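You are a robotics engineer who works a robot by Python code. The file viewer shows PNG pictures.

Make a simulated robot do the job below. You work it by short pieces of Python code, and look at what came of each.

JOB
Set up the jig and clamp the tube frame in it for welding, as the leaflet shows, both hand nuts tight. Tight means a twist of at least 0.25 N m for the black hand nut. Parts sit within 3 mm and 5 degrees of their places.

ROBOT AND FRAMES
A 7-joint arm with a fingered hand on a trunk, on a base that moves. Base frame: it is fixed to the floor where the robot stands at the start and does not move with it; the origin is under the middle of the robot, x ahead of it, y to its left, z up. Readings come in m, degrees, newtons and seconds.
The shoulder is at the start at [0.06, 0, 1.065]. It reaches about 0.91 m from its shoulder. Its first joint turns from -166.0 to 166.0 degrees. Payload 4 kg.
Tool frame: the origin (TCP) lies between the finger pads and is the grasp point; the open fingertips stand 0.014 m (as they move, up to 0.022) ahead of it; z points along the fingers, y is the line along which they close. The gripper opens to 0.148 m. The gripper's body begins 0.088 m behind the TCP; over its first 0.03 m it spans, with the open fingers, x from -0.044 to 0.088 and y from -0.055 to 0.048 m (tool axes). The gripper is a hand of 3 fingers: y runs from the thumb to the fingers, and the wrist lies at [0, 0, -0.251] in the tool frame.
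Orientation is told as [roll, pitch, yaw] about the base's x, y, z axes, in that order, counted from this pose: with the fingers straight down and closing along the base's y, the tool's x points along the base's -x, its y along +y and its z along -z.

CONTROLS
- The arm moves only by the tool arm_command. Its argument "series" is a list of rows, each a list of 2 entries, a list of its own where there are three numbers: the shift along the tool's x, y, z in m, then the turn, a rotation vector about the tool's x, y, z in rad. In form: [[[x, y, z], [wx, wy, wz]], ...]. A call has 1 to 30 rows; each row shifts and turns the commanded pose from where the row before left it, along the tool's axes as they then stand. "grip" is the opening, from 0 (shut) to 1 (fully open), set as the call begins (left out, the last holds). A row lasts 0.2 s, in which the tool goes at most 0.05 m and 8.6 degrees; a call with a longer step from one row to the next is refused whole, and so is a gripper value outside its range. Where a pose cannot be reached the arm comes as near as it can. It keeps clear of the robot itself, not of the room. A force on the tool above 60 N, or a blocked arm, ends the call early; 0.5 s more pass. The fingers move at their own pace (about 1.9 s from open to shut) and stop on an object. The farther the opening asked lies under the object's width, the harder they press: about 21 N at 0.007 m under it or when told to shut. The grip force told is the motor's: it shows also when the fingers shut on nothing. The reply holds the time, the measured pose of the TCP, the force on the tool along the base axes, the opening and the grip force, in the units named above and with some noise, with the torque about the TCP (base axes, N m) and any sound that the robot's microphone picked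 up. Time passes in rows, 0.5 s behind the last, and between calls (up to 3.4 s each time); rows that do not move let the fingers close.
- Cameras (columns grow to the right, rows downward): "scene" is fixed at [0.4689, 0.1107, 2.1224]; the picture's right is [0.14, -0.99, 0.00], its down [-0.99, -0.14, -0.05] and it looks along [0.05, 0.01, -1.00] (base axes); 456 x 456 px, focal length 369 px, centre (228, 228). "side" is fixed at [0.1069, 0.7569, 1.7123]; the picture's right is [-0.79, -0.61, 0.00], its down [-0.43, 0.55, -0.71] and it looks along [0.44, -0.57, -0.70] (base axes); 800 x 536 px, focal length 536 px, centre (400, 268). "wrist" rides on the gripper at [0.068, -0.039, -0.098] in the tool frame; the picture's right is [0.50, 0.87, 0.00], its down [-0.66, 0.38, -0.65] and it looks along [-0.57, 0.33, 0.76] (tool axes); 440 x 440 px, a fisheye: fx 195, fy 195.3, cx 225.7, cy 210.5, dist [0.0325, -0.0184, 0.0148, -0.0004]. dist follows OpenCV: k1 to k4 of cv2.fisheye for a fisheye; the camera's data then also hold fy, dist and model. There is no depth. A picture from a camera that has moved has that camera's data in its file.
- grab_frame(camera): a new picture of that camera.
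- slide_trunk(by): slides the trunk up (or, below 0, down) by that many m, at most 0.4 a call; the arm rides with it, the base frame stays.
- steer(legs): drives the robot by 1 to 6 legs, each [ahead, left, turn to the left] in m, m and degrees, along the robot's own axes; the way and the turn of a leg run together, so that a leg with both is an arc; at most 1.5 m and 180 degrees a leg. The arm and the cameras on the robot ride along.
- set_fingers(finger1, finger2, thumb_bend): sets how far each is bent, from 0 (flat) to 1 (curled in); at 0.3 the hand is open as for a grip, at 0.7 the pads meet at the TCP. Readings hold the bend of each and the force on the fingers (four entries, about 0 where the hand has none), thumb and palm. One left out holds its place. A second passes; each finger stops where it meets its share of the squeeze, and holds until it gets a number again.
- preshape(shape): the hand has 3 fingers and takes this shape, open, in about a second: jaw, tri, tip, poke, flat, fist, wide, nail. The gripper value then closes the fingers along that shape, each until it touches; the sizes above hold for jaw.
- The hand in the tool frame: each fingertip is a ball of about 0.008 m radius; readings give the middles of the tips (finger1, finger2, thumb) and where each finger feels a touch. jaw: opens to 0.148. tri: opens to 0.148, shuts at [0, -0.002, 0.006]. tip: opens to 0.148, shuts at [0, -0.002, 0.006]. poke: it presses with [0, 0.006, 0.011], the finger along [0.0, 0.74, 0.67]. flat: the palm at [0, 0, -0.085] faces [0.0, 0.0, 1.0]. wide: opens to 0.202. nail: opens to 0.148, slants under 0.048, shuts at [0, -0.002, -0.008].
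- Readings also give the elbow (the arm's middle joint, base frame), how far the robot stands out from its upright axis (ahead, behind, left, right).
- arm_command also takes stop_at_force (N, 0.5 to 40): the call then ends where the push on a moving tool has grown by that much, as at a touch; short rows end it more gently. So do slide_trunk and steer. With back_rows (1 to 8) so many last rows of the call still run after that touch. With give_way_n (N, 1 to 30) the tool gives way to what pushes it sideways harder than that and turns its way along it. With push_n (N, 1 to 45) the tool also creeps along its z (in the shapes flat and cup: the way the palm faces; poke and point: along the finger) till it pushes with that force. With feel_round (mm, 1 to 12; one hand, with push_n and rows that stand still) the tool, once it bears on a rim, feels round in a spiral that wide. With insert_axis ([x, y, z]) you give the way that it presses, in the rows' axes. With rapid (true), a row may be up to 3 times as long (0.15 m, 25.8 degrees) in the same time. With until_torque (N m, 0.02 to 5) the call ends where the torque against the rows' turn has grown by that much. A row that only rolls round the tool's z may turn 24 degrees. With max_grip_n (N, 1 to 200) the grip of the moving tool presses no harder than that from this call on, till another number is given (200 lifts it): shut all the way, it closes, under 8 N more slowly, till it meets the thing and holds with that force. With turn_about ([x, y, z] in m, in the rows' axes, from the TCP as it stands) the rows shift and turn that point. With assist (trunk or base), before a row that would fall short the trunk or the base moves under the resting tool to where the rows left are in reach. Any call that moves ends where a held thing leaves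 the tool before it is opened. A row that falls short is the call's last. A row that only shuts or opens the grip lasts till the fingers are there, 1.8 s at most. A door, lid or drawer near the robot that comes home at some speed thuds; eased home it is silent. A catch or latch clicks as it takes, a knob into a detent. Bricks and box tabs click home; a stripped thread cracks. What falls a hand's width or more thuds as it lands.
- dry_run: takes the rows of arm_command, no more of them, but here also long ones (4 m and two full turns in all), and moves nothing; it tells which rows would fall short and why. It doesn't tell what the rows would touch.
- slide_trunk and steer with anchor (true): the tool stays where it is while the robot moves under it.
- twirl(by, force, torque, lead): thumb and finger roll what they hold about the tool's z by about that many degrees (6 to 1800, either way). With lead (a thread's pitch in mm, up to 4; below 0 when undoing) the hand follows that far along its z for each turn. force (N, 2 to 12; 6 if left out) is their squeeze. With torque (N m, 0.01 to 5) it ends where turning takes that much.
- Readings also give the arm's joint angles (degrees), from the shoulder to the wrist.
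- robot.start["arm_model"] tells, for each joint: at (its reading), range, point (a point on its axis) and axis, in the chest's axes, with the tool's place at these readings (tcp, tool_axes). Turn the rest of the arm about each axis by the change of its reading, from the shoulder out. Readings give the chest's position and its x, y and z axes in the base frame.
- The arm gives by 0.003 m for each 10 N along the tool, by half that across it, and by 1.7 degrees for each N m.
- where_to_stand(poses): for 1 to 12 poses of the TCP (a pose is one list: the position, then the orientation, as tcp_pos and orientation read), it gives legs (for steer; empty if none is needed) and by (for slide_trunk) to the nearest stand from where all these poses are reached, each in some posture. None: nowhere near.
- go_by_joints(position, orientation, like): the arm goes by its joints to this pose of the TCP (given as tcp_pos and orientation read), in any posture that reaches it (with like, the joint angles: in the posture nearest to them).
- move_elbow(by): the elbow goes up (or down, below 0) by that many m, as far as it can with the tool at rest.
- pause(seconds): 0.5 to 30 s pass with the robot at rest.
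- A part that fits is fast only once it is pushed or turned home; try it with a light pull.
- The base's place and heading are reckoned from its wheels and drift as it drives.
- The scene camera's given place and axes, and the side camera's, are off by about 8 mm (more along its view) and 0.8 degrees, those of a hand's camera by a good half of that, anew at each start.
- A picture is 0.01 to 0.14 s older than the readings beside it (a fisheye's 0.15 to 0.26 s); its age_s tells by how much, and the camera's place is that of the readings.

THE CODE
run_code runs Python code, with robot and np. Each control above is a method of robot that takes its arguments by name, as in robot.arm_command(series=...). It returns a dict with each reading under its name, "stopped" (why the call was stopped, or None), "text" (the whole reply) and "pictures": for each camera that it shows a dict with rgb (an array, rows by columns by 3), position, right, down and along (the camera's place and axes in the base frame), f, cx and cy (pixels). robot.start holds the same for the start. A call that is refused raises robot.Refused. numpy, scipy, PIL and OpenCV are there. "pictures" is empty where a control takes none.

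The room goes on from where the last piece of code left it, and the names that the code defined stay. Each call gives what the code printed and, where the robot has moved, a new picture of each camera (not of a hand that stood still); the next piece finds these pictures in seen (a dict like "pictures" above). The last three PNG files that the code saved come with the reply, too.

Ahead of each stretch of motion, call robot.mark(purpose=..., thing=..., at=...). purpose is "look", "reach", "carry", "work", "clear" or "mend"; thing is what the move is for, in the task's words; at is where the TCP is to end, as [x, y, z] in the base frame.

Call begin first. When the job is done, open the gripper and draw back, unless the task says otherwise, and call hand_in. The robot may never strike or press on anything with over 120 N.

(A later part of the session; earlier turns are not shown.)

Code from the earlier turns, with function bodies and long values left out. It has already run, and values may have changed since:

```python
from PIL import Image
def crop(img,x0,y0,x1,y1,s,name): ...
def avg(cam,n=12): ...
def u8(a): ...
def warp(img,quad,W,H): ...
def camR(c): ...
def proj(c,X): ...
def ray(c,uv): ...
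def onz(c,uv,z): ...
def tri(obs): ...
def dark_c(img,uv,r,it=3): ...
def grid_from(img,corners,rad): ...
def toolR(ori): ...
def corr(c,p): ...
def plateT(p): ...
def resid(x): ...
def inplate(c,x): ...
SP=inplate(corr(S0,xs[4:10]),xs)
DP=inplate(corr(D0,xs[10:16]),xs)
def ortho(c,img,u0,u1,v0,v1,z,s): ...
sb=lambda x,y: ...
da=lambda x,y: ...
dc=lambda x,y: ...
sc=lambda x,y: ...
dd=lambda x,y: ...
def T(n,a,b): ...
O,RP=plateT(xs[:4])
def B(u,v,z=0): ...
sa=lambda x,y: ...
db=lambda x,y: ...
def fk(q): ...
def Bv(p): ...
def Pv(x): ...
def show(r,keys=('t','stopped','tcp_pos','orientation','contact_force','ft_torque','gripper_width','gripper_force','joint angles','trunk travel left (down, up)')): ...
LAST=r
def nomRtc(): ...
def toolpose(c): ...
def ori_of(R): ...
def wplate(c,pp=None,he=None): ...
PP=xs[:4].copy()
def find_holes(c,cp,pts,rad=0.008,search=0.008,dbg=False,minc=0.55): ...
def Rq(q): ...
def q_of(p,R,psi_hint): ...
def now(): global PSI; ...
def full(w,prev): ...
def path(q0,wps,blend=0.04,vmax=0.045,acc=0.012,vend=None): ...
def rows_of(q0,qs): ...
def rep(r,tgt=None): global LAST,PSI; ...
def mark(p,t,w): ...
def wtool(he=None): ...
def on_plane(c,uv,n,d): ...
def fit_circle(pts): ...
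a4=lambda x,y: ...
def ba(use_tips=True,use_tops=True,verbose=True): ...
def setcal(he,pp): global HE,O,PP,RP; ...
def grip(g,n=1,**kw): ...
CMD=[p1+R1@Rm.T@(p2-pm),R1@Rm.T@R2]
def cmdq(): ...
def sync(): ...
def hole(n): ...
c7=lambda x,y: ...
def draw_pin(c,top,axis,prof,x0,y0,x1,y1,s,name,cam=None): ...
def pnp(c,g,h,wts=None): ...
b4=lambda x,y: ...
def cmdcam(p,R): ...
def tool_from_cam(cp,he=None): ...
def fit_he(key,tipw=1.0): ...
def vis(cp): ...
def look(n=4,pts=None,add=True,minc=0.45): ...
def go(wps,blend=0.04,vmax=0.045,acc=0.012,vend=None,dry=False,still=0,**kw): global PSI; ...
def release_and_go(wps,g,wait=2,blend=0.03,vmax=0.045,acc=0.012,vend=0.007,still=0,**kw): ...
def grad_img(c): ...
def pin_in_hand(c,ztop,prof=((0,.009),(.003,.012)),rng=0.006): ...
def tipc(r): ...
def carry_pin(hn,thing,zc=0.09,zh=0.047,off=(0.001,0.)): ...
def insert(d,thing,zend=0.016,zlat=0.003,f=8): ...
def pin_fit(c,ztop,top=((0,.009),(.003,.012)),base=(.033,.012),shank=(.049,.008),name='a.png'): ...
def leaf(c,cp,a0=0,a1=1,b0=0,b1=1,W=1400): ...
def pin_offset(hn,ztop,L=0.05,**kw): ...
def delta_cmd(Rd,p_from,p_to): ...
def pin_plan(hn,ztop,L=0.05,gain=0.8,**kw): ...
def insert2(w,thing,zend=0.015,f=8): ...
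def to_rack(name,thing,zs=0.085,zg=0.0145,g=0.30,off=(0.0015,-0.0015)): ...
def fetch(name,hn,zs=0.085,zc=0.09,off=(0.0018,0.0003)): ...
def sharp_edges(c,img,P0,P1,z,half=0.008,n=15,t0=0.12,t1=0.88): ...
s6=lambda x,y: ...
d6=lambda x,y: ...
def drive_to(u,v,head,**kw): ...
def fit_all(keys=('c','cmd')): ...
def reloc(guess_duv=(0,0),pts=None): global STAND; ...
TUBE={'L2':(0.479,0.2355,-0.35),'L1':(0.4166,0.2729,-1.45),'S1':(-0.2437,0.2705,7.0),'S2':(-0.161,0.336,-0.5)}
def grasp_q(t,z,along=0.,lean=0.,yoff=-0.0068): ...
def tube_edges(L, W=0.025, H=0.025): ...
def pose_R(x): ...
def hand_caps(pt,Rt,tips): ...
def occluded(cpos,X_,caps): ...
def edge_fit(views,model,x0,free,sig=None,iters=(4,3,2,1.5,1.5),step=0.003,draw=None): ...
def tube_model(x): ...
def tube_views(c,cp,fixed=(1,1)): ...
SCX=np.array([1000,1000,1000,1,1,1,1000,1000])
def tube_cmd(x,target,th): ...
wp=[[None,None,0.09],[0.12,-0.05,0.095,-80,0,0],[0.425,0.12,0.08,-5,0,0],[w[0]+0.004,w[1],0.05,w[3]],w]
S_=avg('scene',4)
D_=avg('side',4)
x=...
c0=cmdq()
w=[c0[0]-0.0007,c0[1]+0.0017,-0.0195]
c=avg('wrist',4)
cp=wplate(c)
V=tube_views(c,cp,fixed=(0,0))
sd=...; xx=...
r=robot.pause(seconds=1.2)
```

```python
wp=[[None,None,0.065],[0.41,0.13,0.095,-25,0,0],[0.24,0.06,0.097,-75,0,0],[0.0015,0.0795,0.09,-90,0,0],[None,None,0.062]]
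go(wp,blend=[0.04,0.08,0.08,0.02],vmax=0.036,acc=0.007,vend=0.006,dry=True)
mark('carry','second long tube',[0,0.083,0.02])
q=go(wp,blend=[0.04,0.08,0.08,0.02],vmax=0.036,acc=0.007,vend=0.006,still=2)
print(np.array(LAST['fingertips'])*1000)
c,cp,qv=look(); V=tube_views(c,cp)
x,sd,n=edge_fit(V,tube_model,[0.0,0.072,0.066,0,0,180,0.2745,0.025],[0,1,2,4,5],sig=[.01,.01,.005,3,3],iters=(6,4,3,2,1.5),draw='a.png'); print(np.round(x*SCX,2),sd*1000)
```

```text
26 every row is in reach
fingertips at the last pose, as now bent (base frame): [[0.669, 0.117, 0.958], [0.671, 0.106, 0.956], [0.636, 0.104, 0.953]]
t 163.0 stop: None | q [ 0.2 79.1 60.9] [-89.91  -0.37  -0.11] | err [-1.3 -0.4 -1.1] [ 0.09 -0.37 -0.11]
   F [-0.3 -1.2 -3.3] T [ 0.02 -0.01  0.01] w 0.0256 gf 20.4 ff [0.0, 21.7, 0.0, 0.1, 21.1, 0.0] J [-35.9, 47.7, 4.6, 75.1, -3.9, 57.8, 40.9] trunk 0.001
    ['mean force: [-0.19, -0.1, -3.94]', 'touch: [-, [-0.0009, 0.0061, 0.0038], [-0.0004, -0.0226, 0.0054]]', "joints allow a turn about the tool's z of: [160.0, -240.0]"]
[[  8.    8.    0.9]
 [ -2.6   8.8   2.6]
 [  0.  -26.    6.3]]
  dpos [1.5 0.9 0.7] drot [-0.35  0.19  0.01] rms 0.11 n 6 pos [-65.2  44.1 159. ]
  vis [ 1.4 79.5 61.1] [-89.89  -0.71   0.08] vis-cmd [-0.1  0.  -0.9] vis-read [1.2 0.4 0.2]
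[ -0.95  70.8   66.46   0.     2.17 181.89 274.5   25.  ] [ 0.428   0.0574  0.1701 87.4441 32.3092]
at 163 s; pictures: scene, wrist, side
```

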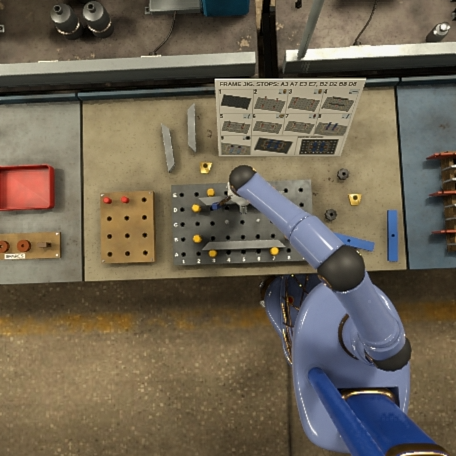

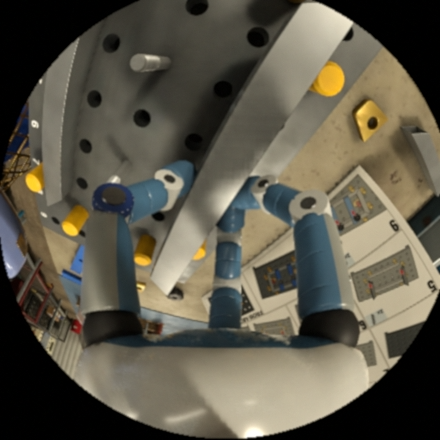

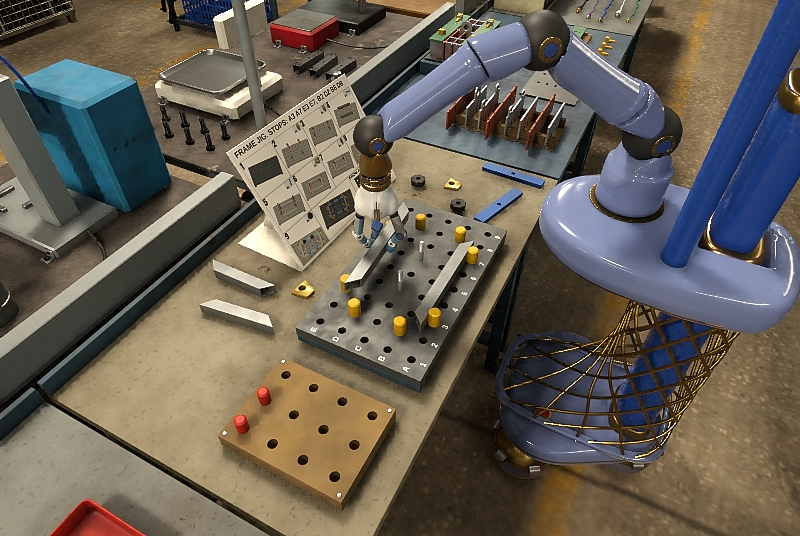

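View /workdir/runs/start0/a.png

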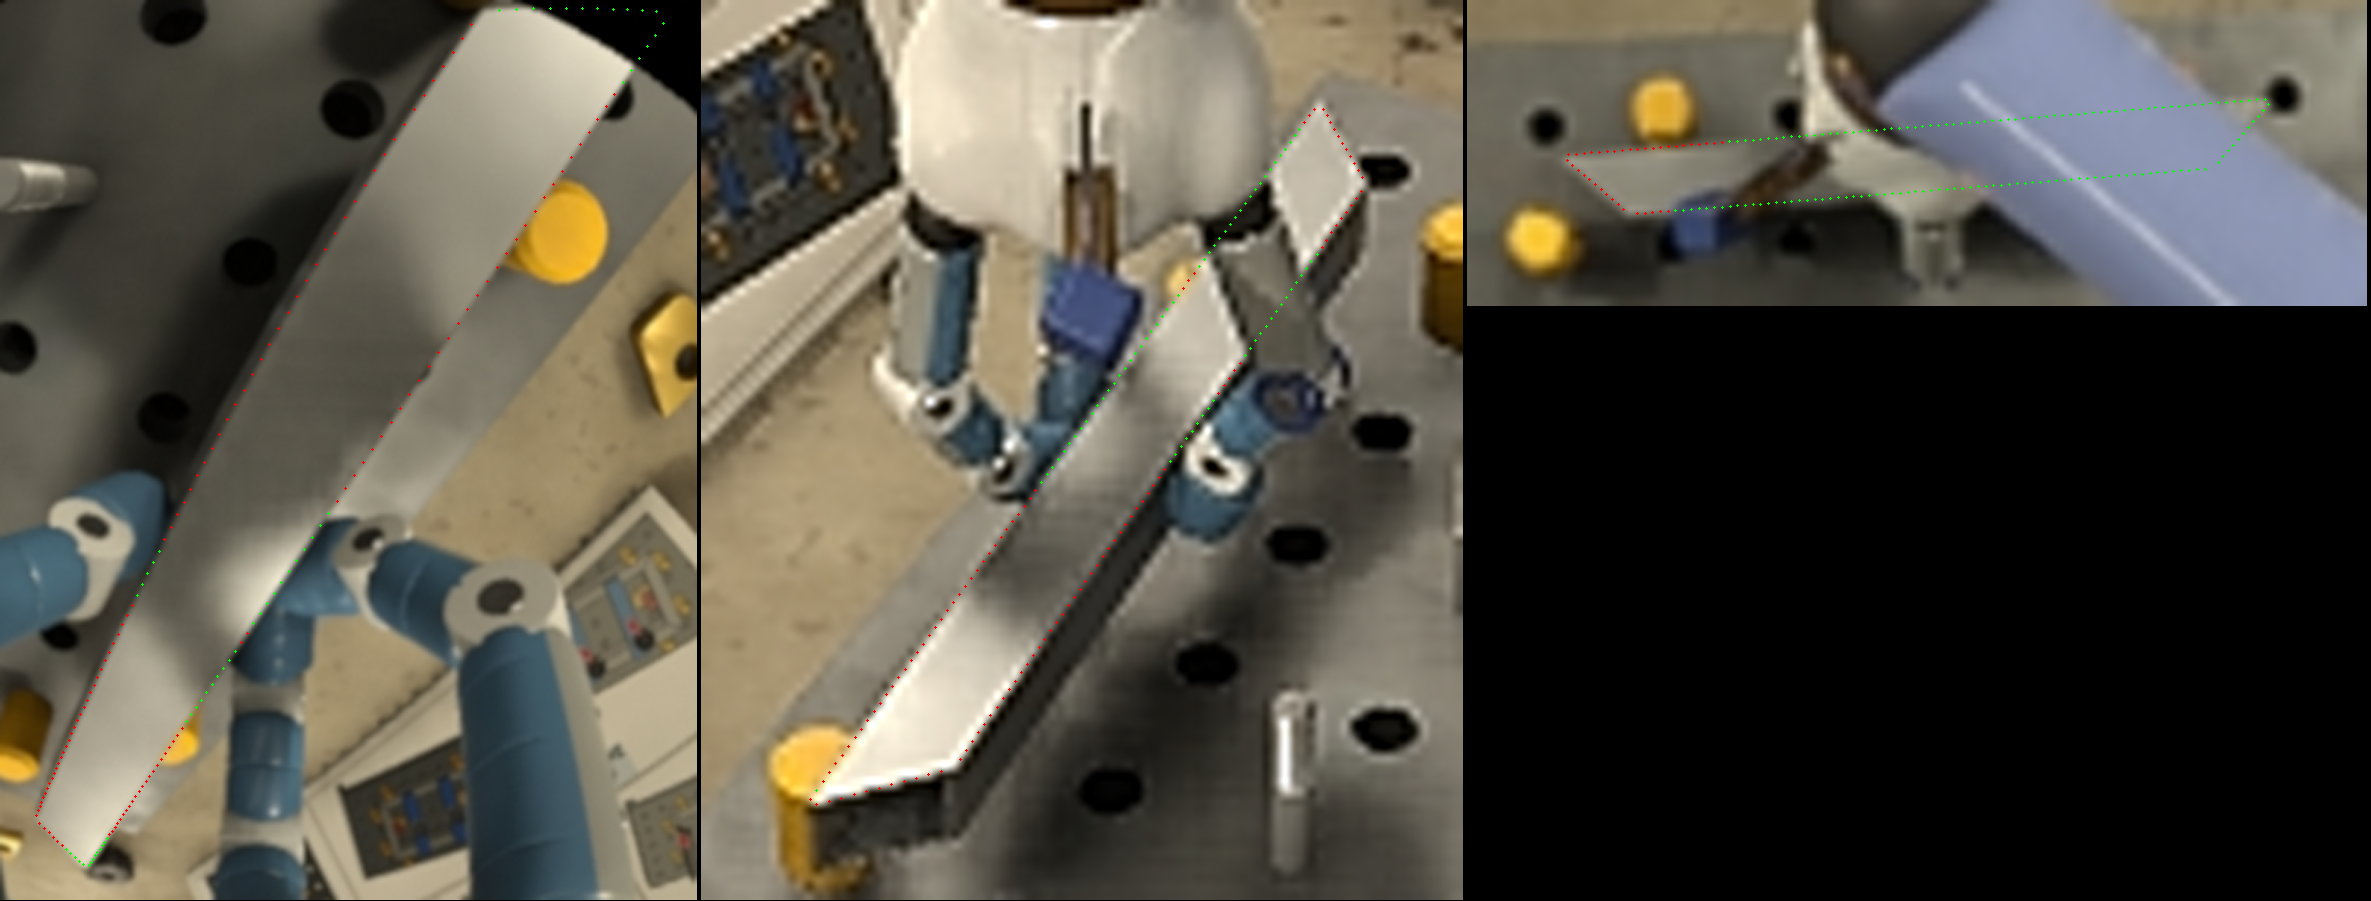

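```python
w=tube_cmd(x,[0.0002,0.0720,0.029],180); print(w,cmdq())
mark('carry','second long tube',[0,0.083,0.02])
q=go([[w[0],w[1],cmdq()[2]-0.003,*w[3:]],w],blend=0.003,vmax=0.012,acc=0.005,vend=0.004,still=2)
c,cp,qv=look(); V=tube_views(c,cp)
x,sd,n=edge_fit(V,tube_model,[0.0,0.072,0.029,0,0,180,0.2745,0.025],[0,1,2,4,5],sig=[.01,.01,.005,3,3],draw='a.png'); print(np.round(x*SCX,2),sd*1000)
x2,sd,n=edge_fit(V[1:],tube_model,x,[0,1,2,4,5],sig=[.01,.01,.005,3,3],iters=(1.5,1.2)); print(np.round(x2*SCX,2),sd*1000)
```

```text
[  0.0028   0.0806   0.0244 -91.8943   0.       2.1676] [  0.0015   0.0795   0.062  -90.       0.       0.    ]
t 164.7 stop: None | q [ 1.3 80.6 23.5] [-92.    -0.1    1.95] | err [-1.5 -0.  -0.9] [-0.11 -0.1  -0.21]
   F [ 0.4 -0.1 -3.1] T [ 0.04 -0.01 -0.01] w 0.0251 gf 21.2 ff [0.0, 22.8, 0.0, 0.1, 21.8, 0.1] J [-34.8, 50.2, 4.7, 77.9, -2.6, 51.1, 41.4] trunk 0.001
    ['mean force: [-0.13, 0.25, -3.66]', 'touch: [-, [-0.0006, 0.0057, 0.0047], [-0.0001, -0.0223, 0.006]]', "joints allow a turn about the tool's z of: [160.0, -250.0]"]
  dpos [ 1.9  0.7 -0.7] drot [-0.17 -0.07 -0.08] rms 0.13 n 6 pos [-61.6  47.3 122.5]
  vis [ 3.3 80.9 22.8] [-92.09  -0.27   1.88] vis-cmd [ 0.6  0.3 -1.7] vis-read [ 2.   0.3 -0.8]
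[  0.01  71.99  29.08   0.     0.07 179.93 274.5   25.  ] [ 0.37    0.0471  0.1699 97.6493 34.7884]
[ -0.21  71.72  29.9    0.     0.05 179.96 274.5   25.  ] [  0.4455   0.2211   0.4235 174.0404 111.8792]
at 165 s; pictures: scene, wrist, side
```

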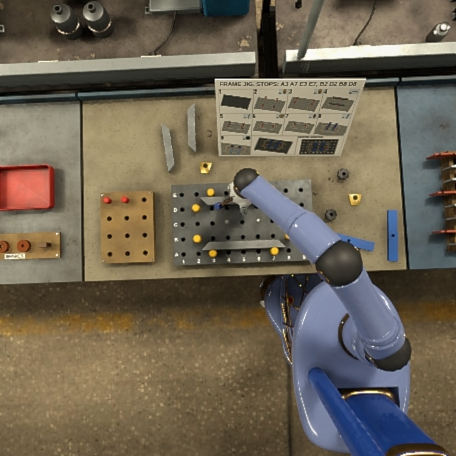

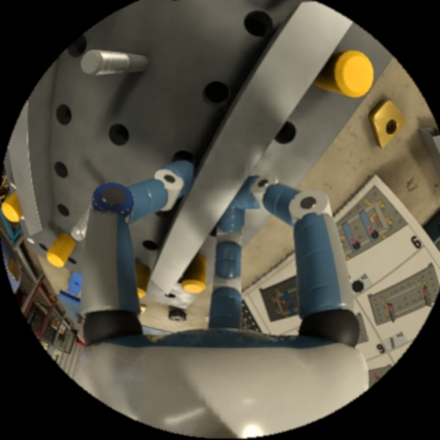

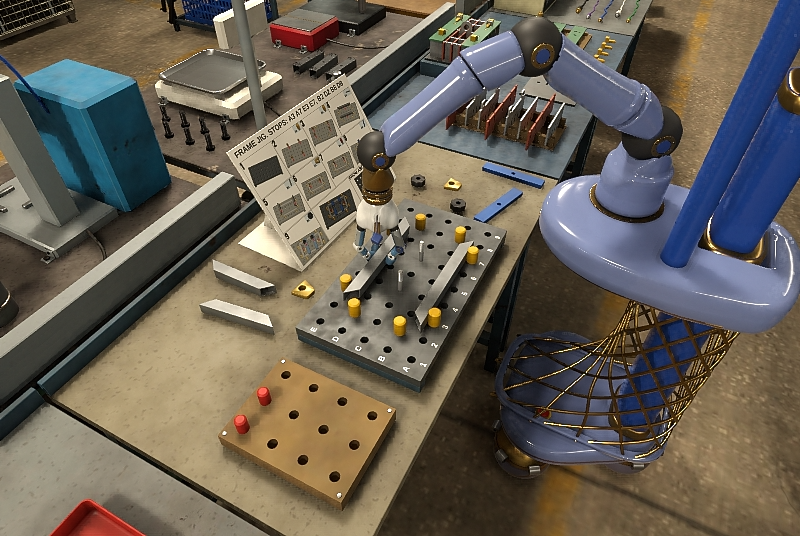

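```python
c0=cmdq(); mark('carry','second long tube',[0,0.083,0.02])
q=go([[c0[0]+0.0002,c0[1]+0.0025,c0[2]-0.003],[None,c0[1]+0.0054,c0[2]-0.0036],[None,c0[1]+0.0056,c0[2]-0.006]],blend=0.001,vmax=0.002,acc=0.002,still=2)
c,cp,qv=look(); V=tube_views(c,cp)
x,sd,n=edge_fit(V,tube_model,[0.0,0.0755,0.025,0,0,180,0.2745,0.025],[0,1,2,4,5],sig=[.01,.01,.005,3,3]); print(np.round(x*SCX,2),sd*1000)
x2,sd,n=edge_fit(V[1:],tube_model,x,[0,1,2,4,5],sig=[.01,.01,.005,3,3],iters=(1.5,1.2)); print(np.round(x2*SCX,2),sd*1000)
```

```text
t 166.2 stop: None | q [ 2.5 84.3 18.8] [-91.93  -0.43   1.92] | err [-0.5 -2.   0.3] [-0.03 -0.43 -0.25]
   F [-0.5 -4.4  0.2] T [-0.09  0.03 -0.01] w 0.0257 gf 21.3 ff [0.0, 22.6, 0.0, 0.1, 25.3, 0.0] J [-34.4, 51.3, 4.8, 76.6, -2.5, 51.3, 40.8] trunk 0.001
    ['mean force: [-4.34, 0.35, 0.79]', 'touch: [-, [-0.0008, 0.0042, 0.0039], [0.0004, -0.023, 0.0059]]', "joints allow a turn about the tool's z of: [160.0, -240.0]"]
  dpos [0.7 0.9 0.6] drot [ 0.09  0.19 -0.04] rms 0.1 n 6 pos [-61.6  51.7 119.2]
  vis [ 2.8 85.3 19.3] [-91.96  -0.33   2.1 ] vis-cmd [-0.1 -0.9  0.8] vis-read [0.4 1.1 0.5]
[ -0.55  75.62  25.15   0.     0.16 179.85 274.5   25.  ] [ 0.3802  0.0487  0.1715 90.0907 34.7074]
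[ -0.31  74.98  25.39   0.    -0.03 179.96 274.5   25.  ] [  0.451    0.2291   0.4365 179.1604 112.1064]
at 166 s; pictures: scene, wrist, side
```

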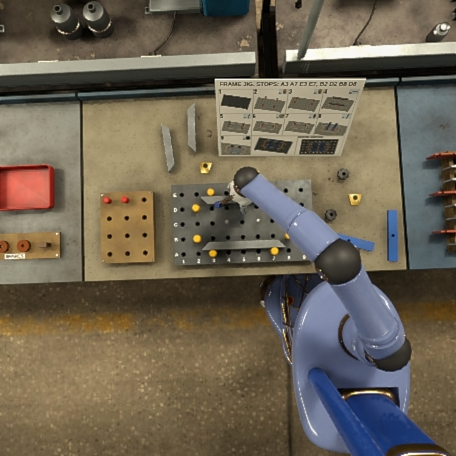

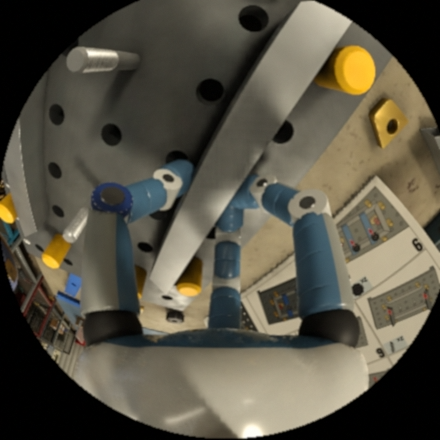

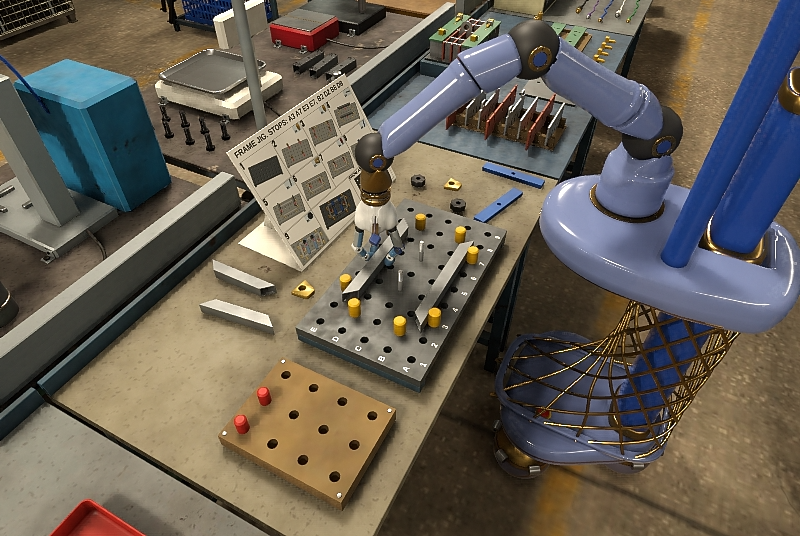

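```python
c0=cmdq(); w=[0.0,0.083,0.105,-100,0,0]
mark('clear','second long tube',w)
q=release_and_go([[None,None,0.06],w],0.42,wait=4,blend=0.02,vend=0.012)
S_=avg('scene',3); D_=avg('side',3)
x,sd,n=edge_fit(tube_views(*(lambda c:(c,wplate(c)))(avg('wrist',1)))[1:],tube_model,[0.0,0.0755,0.025,0,0,180,0.2745,0.025],[0,1,5],iters=(1.5,1.2,1.2),step=0.002); print('placed',np.round(x*SCX,2),sd*1000)
x_,y_,h_=LAST['robot x, y, heading']; rb=Pv([x_,y_,0]); h0=h_-np.degrees(PP[3]); print(rb,h0)
def leg_of(p0,h0,p1,h1):
    d=np.array(p1)-np.array(p0); t=h1-h0; hm=np.radians(h0+t/2); k=1 if abs(t)<1e-3 else np.radians(t/2)/np.sin(np.radians(t/2))
    return [float(k*(d[1]*np.cos(hm)-d[0]*np.sin(hm))),float(k*(-d[1]*np.sin(hm)-d[0]*np.cos(hm))),float(t)]
legs=[leg_of(rb[:2],h0,[0.04,-0.427],h0),leg_of([0.04,-0.427],h0,[0.002,-0.362],45)]; print(legs)
mark('reach','short tubes',w)
r=robot.steer(legs=legs,anchor=True); rep(r,cmdq()); print(r['robot x, y, heading'],Pv([*r['robot x, y, heading'][:2],0]))
```

```text
t 170.3 stop: None | q [ -1.1  81.7 105.1] [-99.9    0.03   0.28] | err [-1.1 -1.3  0.1] [0.1  0.03 0.28]
   F [-0.3  0.7 -0.2] T [-0.   -0.01 -0.01] w 0.0621 gf 0.0 ff [0.0, 0.0, 0.0, 0.1, 0.0, 0.1] J [-37.1, 44.5, 2.3, 72.6, -1.7, 62.7, 49.4] trunk 0.001
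    ["joints allow a turn about the tool's z of: [150.0, -250.0]"]
placed [ -0.4   75.73  25.     0.     0.   179.94 274.5   25.  ] [ 0.3474  0.0754 65.1775]
[ 0.3528 -0.4229 -0.8984] -0.28789085806197967
[[-0.00570833475116212, 0.3128086505750417, 0.0], [0.07654532065206622, 0.010696660109158481, 45.28789085806198]]
t 183.7 stop: None | q [ -7.8  81.3 104.3] [-100.     -0.01    0.05] | err [-7.8 -1.7 -0.7] [-0.   -0.01  0.05]
   F [-0.2  1.3  0.3] T [ 0.01  0.03 -0.03] w 0.0621 gf 0.0 ff [0.1, 0.0, 0.0, 0.0, 0.0, 0.0] J [33.6, 21.2, -20.1, 115.2, 10.1, 45.3, -4.8] trunk 0.001
[0.2232, 0.0343, 55.0] [-0.0044 -0.3652 -0.8984]
at 184 s; pictures: scene, wrist, side
```

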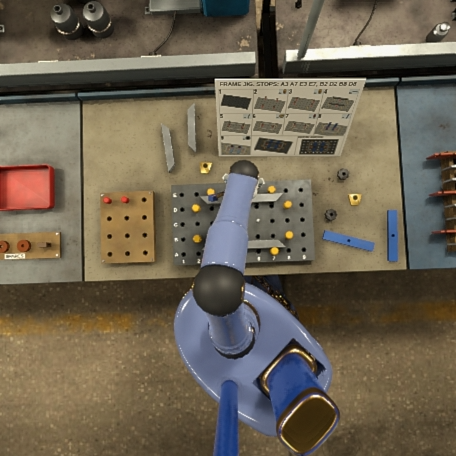

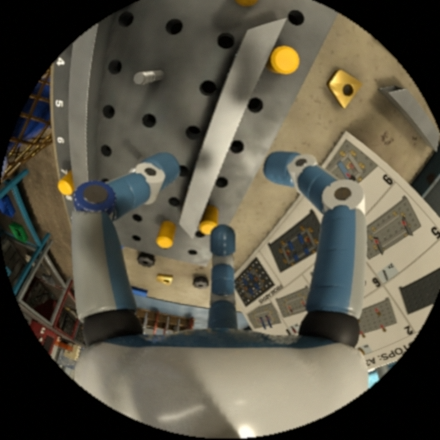

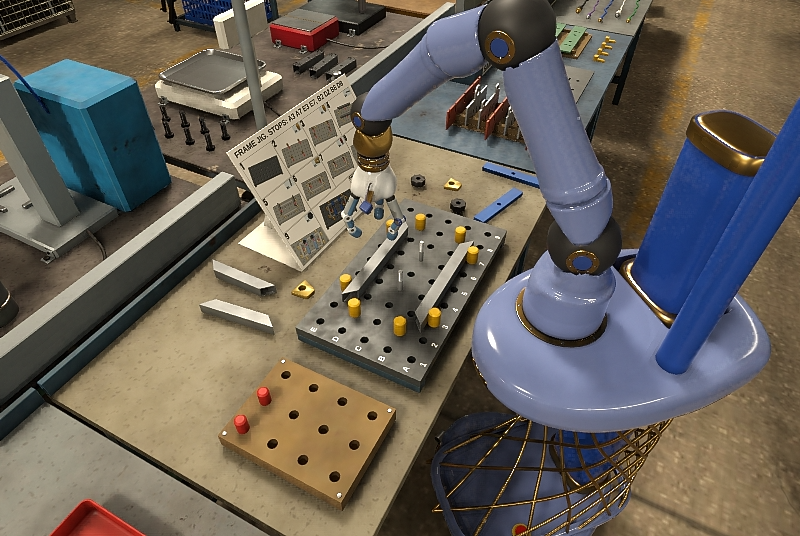

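```python
r=robot.pause(seconds=0.5); LAST=r
c,cp=reloc((-0.006,0.0))
he,pp=fit_all(); setcal(he,pp); WT=wtool(); sync()
c0=cmdq(); c0[4:]=0; CMD[0],CMD[1]=Bv(c0[:3]),RP@Rq(c0)
print(now(),vis(cp)); sh=Pv(np.array(LAST['chest position'])+np.array(LAST['chest axes'][0])*0.06); print('shoulder',sh)
TUBE['S1']=(-0.244,0.2716,6.9-180); TUBE['S2']=(-0.1613,0.3365,-0.45)
for nm,p in [('S1',(-.237,.272)),('S2',(-.168,.3365)),('red1',(-.449,.09)),('brassR',(.39,.07)),('nut2',(.352,.153)),('strap2',(.5085,-.063))]: print(nm,np.linalg.norm(np.array(p)-sh[:2]))
w=grasp_q(TUBE['S1'],0.018); print(w)
wp=[[-0.17,0.17,0.09,-150,0,0],[w[0],w[1],0.055,w[3]],w]
go(wp+[[None,None,-0.0195]],dry=True)
Image.fromarray(leaf(c,cp,0,1,0.3,1,1500)).save('a.png')
```

```text
dpos [7.5 1.9 0.7] drot [-0.02  0.01  0.27] rms 0.1 n 10 pos [-72.2  58.7 202.4]
  dpos [7.5 1.9 0.7] drot [-0.02  0.01  0.27] rms 0.1 n 10 pos [-72.2  58.7 202.4]
he [ 1.6088  1.2908  1.9705 -1.5531  7.1707  3.4703] z 0.8983464892132748 [[0.5784410938273125, 0.1028039059571725, 0.1804715115063964], [0.583391931282423, 0.09456501448005507, 0.1778093216702435], [0.5798433909175851, 0.10185276533401785, 0.17310940782334894]] rms 0.7553456796062905
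[ -0.0002   0.0833   0.1044 -99.7365   0.0049   0.0449] [ -0.0002   0.0833   0.105  -99.7365  -0.011    0.0563]
shoulder [-0.0378 -0.3184  0.2559]
S1 0.6230693467887984
S2 0.6676845054173134
red1 0.5795309253205324
brassR 0.57778077933858
nut2 0.6116536522327075
strap2 0.6030281071213262
[np.float64(-0.23724925007487976), np.float64(0.2724169305040756), 0.018, -173.1, np.float64(-0.0), np.float64(-0.0)]
14 every row is in reach
fingertips at the last pose, as now bent (base frame): [[0.846, 0.373, 0.873], [0.782, 0.353, 0.873], [0.797, 0.419, 0.873]]
at 184 s; pictures: scene, wrist, side, a.png
```

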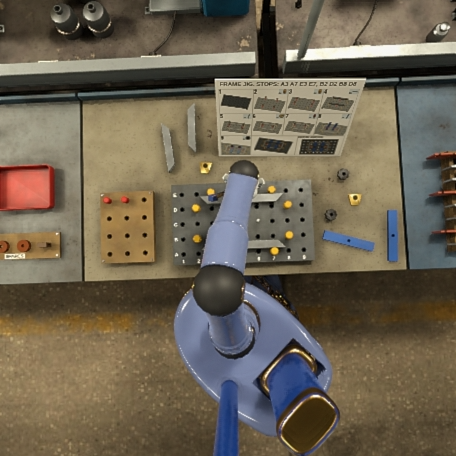

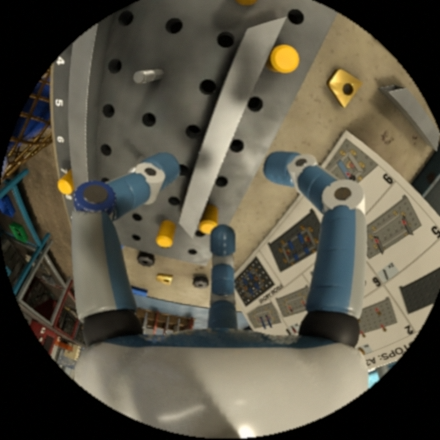

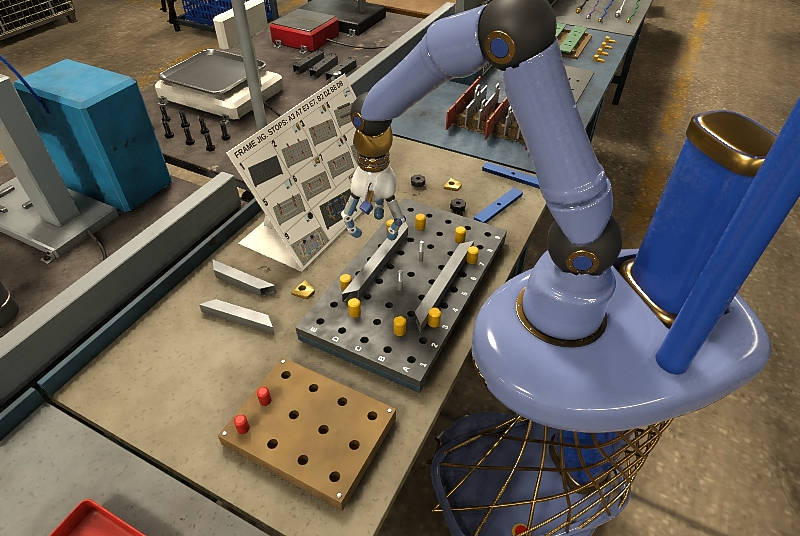

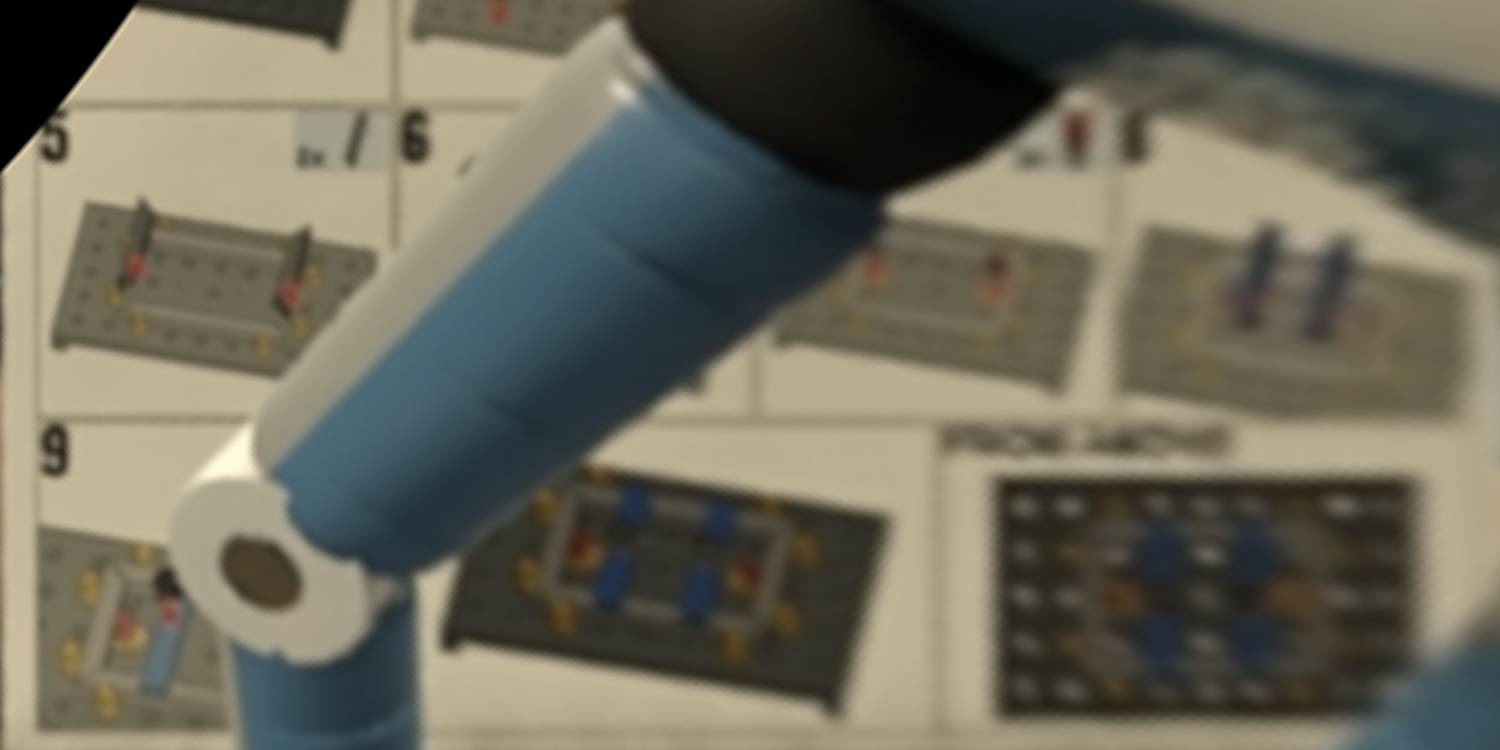

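```python
mark('reach','short tube',[w[0],w[1],-0.0195])
q=go(wp,blend=[0.06,0.02],vend=0.008,still=2)
c=avg('wrist',4); cp=wplate(c); V=tube_views(c,cp,fixed=(0,0))
xx,sd,n=edge_fit(V,tube_model,[-0.244,0.2716,-0.015,0,0,-83.1,.1745,.025],[0,1,2,5],sig=[.01,.01,.002,3],iters=(7,5,3,2,1.5),draw='a.png'); print(np.round(xx*SCX,2),sd*1000)
def in_tool(x,q): 
    R=Rq(q); return R.T@(x[:3]-q[:3])*1000
print(in_tool(xx,now()))
```

```text
t 187.5 stop: None | q [-235.1  273.2   16.8] [-173.05    0.02   -0.18] | err [ 2.2  0.7 -1.2] [ 0.05  0.02 -0.18]
   F [ 0.2  0.4 -0.1] T [-0.   -0.01 -0.01] w 0.0621 gf 0.0 ff [0.1, 0.0, 0.1, 0.1, 0.1, 0.0] J [14.6, 65.4, -27.9, 53.3, 27.5, 66.7, 89.5] trunk 0.001
    ['mean force: [-0.44, 0.24, 0.09]', "joints allow a turn about the tool's z of: [90.0, -290.0]"]
[-243.17  271.11  -15.82    0.      0.    -83.15  174.5    25.  ] [ 0.0871  0.1344  0.2359 63.7635]
[-1.0488 -8.4017 32.5767]
at 188 s; pictures: scene, wrist, side, a.png
```

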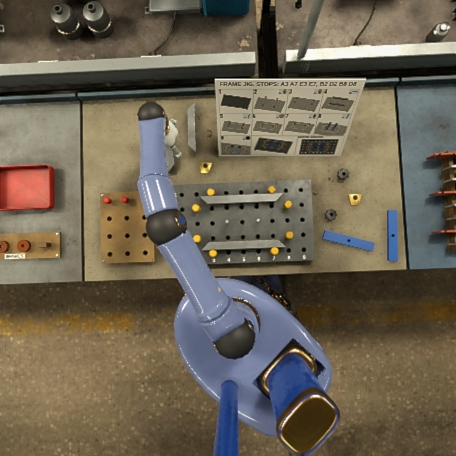

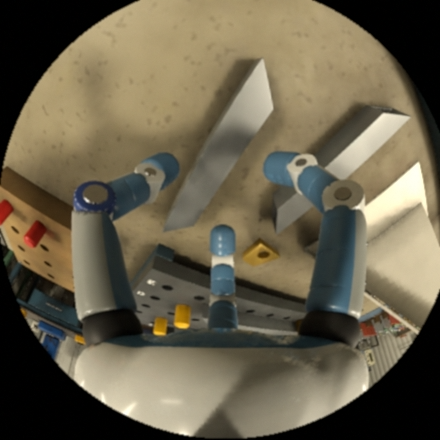

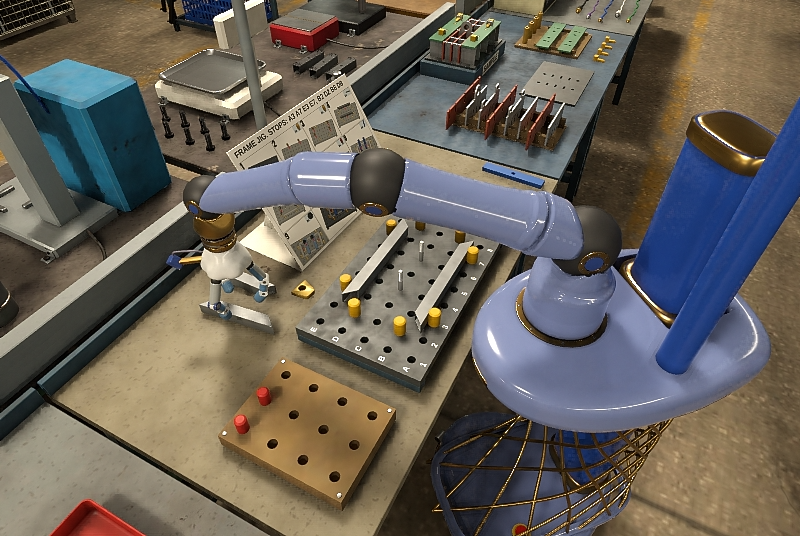

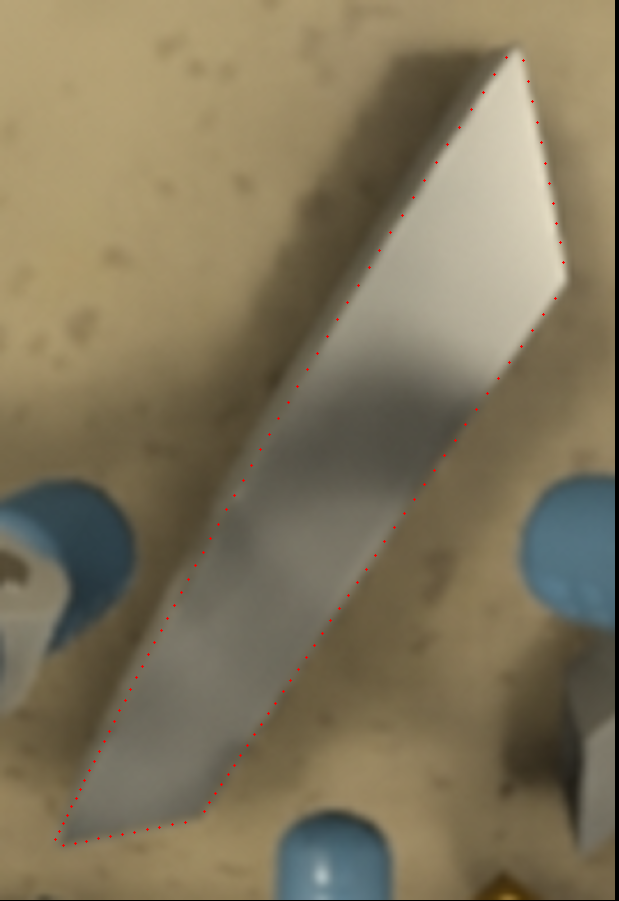

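```python
def grip_full(g=0.0,fmin=15,**kw):
    q=grip(g,n=3,**kw)
    for i in range(3):
        if LAST['finger forces'][4]>=fmin: break
        r=robot.pause(seconds=0.7); q=rep(r,cmdq()); print('   tips',np.round(np.array(r['fingertips'])*1000,1).tolist())
    return q
c0=cmdq(); w=[c0[0]-0.0003,c0[1]-0.0005,c0[2]-0.0376]
mark('reach','short tube',w)
q=go([w],vmax=0.015,acc=0.008,vend=0.005)
assert np.linalg.norm(LAST['contact_force'])<3
q=grip_full(max_grip_n=30,fmin=19)
```

```text
t 188.7 stop: None | q [-236.3  273.5  -18.4] [-173.15   -0.01   -0.23] | err [1.2 1.6 1.2] [-0.05 -0.01 -0.23]
   F [-0.5 -0.2 -0.1] T [-0.01 -0.04  0.03] w 0.0621 gf 0.1 ff [0.0, 0.1, 0.1, 0.1, 0.0, 0.0] J [15.0, 68.8, -27.0, 53.0, 28.1, 63.5, 89.4] trunk 0.001
    ["joints allow a turn about the tool's z of: [90.0, -290.0]"]
t 190.8 stop: None | q [-236.4  273.5  -18.7] [-173.12    0.     -0.22] 
   F [-0.2 -1.3  0.4] T [ 0.    0.01 -0.02] w 0.0307 gf 21.0 ff [2.0, 4.6, 0.0, 0.1, 6.9, 0.0] J [15.0, 68.8, -27.0, 53.1, 28.1, 63.5, 89.3] trunk 0.001
    ['mean force: [-0.08, -0.3, 0.0]', 'touch: [[0.0168, 0.0044, 0.0039], [-0.0123, 0.0041, 0.0058], [-0.0001, -0.0212, 0.0057]]', "joints allow a turn about the tool's z of: [90.0, -290.0]"]
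   tips [[16.9, 9.1, 4.5], [-12.2, 8.1, 6.2], [-0.1, -27.8, 5.7]]
t 191.5 stop: None | q [-236.4  273.7  -19. ] [-173.16    0.01   -0.25] | err [1.2 1.8 0.6] [-0.06  0.01 -0.25]
   F [-0.  -0.7 -0.8] T [-0.03 -0.01  0.  ] w 0.0283 gf 20.9 ff [0.0, 17.2, 0.0, 0.1, 20.8, 0.0] J [15.0, 68.9, -27.0, 53.1, 28.1, 63.5, 89.4] trunk 0.001
    ['mean force: [-0.12, 0.11, -0.12]', 'touch: [-, [-0.0015, 0.0064, 0.0044], [-0.0001, -0.0209, 0.0044]]']
   tips [[7.8, 8.4, 1.1], [-3.1, 8.9, 2.0], [0.6, -26.4, 6.3]]
at 192 s; pictures: scene, wrist, side
```

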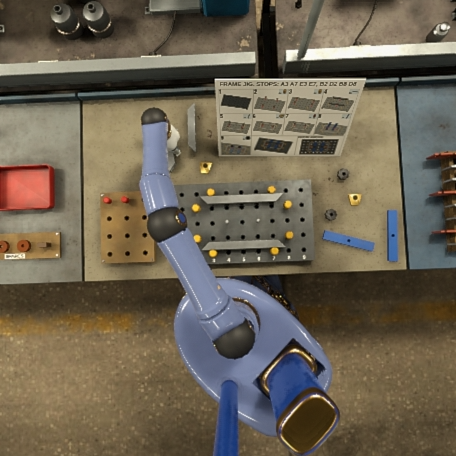

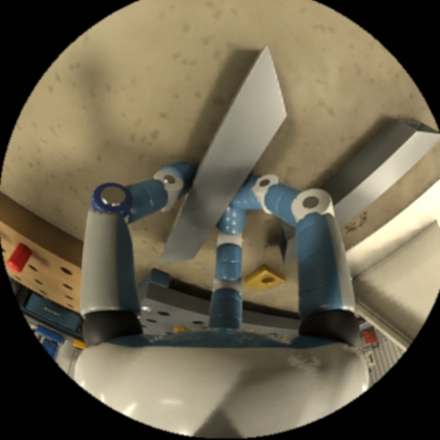

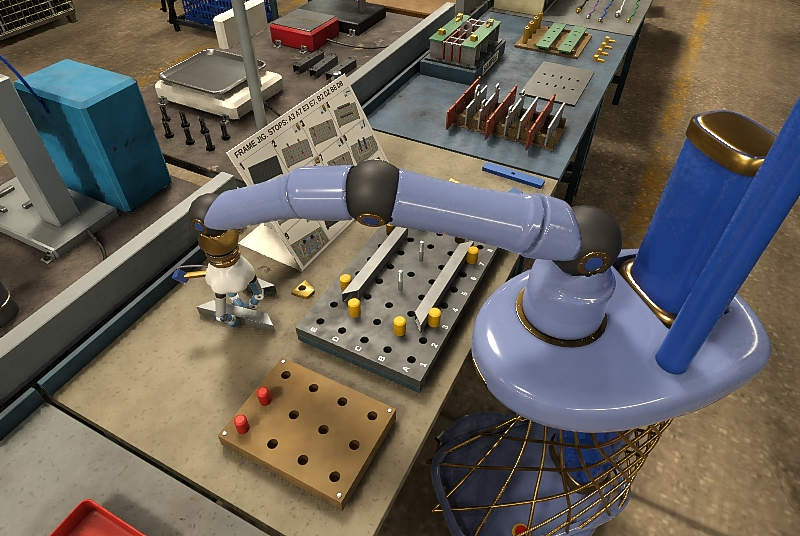

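```python
wp=[[None,None,0.075],[-0.114,0.0,0.082,-180,0,0],[None,None,0.064]]
mark('carry','short tube',[-0.1175,0,0.021])
q=go(wp,blend=[0.04,0.015],vmax=0.036,acc=0.007,vend=0.006,still=2)
c,cp,qv=look(); V=tube_views(c,cp)
x,sd,n=edge_fit(V,tube_model,[qv[0]-0.008,qv[1],qv[2]+0.004,0,0,-90,0.1745,0.025],[0,1,2,4,5],sig=[.01,.01,.005,3,3],iters=(6,4,3,2,1.5),draw='a.png'); print(np.round(x*SCX,2),sd*1000)
x2,sd,n=edge_fit(V,tube_model,x,[0,1,2,3,4,5,6],sig=[.01,.01,.005,3,3,3,.005],iters=(2,1.5)); print(np.round(x2*SCX,2),sd*1000)
```

```text
t 195.3 stop: None | q [-113.5    0.3   63.8] [-179.95   -0.06   -0.05] | err [ 0.5  0.3 -0.2] [ 0.05 -0.06 -0.05]
   F [-0.5  0.3 -1.9] T [-0.   -0.01  0.01] w 0.0276 gf 20.8 ff [13.8, 21.1, 0.1, 0.1, 24.5, 0.0] J [-1.4, 19.1, -36.7, 132.6, 20.4, 33.8, 84.0] trunk 0.001
    ['mean force: [-0.16, 0.14, -2.47]', 'touch: [[0.0035, 0.0048, 0.0032], [-0.003, 0.0046, 0.0046], [0.0001, -0.022, 0.0062]]', "joints allow a turn about the tool's z of: [130.0, -340.0]"]
  dpos [-1.1  1.4  0.1] drot [-0.05 -0.04 -0.08] rms 0.15 n 9 pos [-151.2   68.6  161.1]
  vis [-114.7    1.6   63.9] [-180.03   -0.11   -0.09] vis-cmd [-0.7  1.6 -0.1] vis-read [-1.1  1.3  0.2]
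[-124.08    1.72   68.98    0.      0.54  -89.58  174.5    25.  ] [  0.071    0.167    0.1774 176.5154  67.4663]
[-124.06    1.76   68.69    2.52    0.28  -89.69  174.66   25.  ] [  0.0818   0.2761   0.2053 574.6224 189.5363  75.5856   0.5329]
at 195 s; pictures: scene, wrist, side, a.png
```

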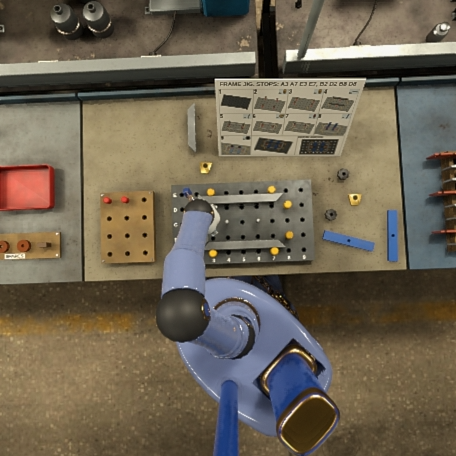

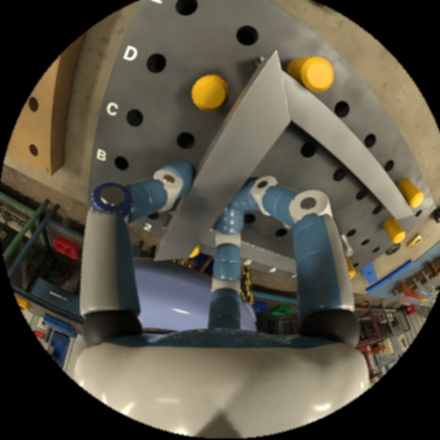

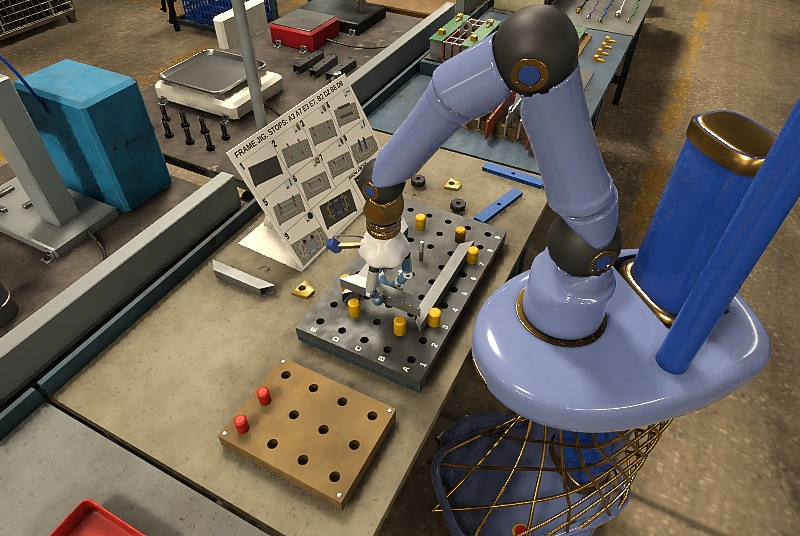

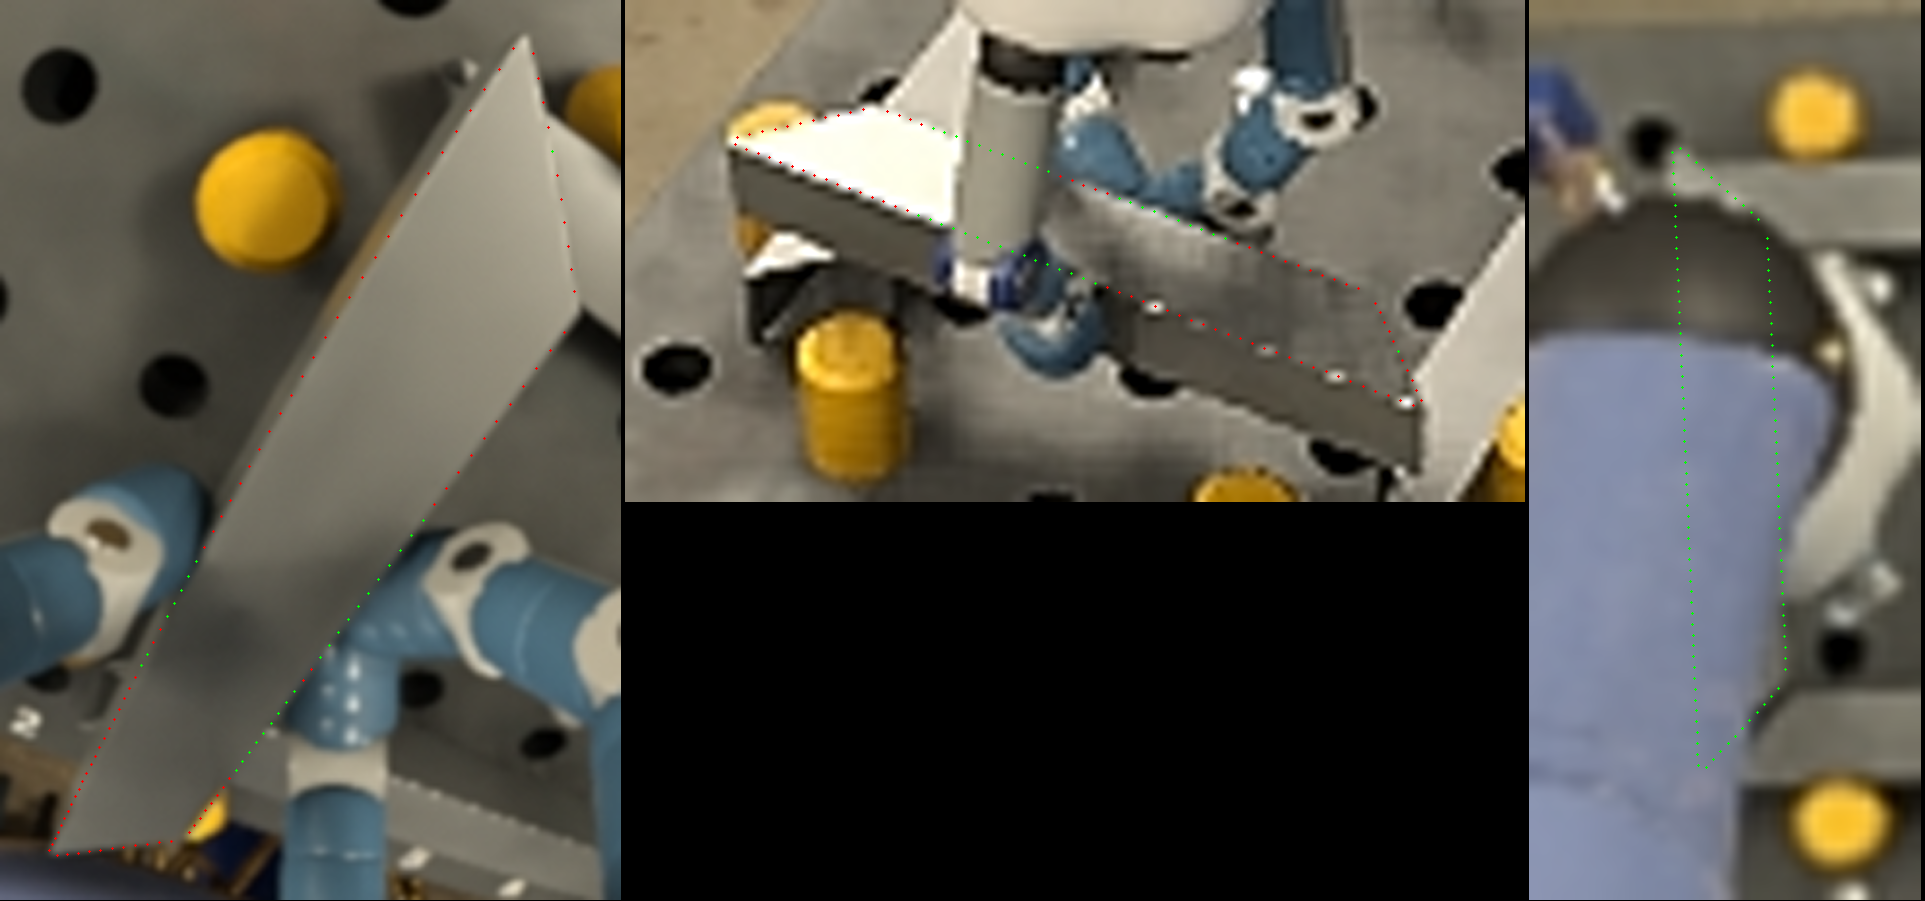

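```python
xm=x2.copy(); xm[3]=2.0; xm[4]=0.4; xm[5]=-89.63
w=tube_cmd(xm,[-0.1238,-0.0005,0.0535],-90); print(w,cmdq())
mark('carry','short tube',[-0.1175,0,0.021])
q=go([[w[0],w[1],cmdq()[2]-0.004,*w[3:]],w,[w[0]-0.0022,None,w[2]-0.001]],blend=0.002,vmax=0.005,acc=0.004,vend=0.002,still=2)
c,cp,qv=look(); V=tube_views(c,cp)
x,sd,n=edge_fit(V,tube_model,[-0.1255,0,0.0525,0,0,-90,0.1745,0.025],[0,1,2,3,4,5],sig=[.01,.01,.005,2,3,3],iters=(3,2,1.5),draw='a.png'); print(np.round(x*SCX,2),sd*1000)
```

```text
[  -0.1139   -0.0024    0.0485 -180.363    -0.4001    2.    ] [  -0.114   -0.       0.064 -180.       0.       0.   ]
t 197.3 stop: None | q [-115.8   -2.8   47.4] [-180.33   -0.19    2.03] | err [ 0.4 -0.5 -0.1] [0.04 0.21 0.03]
   F [-0.7 -0.2 -2.4] T [-0.02 -0.02  0.01] w 0.0276 gf 21.1 ff [0.1, 18.7, 0.1, 0.1, 22.6, 0.0] J [3.1, 20.9, -33.1, 133.7, 26.3, 31.2, 78.1] trunk 0.001
    ['mean force: [0.0, 0.15, -2.0]', 'touch: [-, [-0.0035, 0.0049, 0.0057], [0.0002, -0.0224, 0.0057]]', "joints allow a turn about the tool's z of: [130.0, -340.0]"]
  dpos [-0.5  1.9  0.4] drot [-0.1  -0.02 -0.03] rms 0.11 n 8 pos [-148.9   66.4  146.1]
  vis [-116.3   -1.1   47.9] [-180.36   -0.29    2.02] vis-cmd [-0.2  1.2  0.4] vis-read [-0.5  1.7  0.5]
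[-125.72   -1.12   52.86    0.77    0.23  -90.99  174.5    25.  ] [  0.0622   0.1356   0.1582 568.8394 156.8177  58.6027]
at 197 s; pictures: scene, wrist, side, a.png
```

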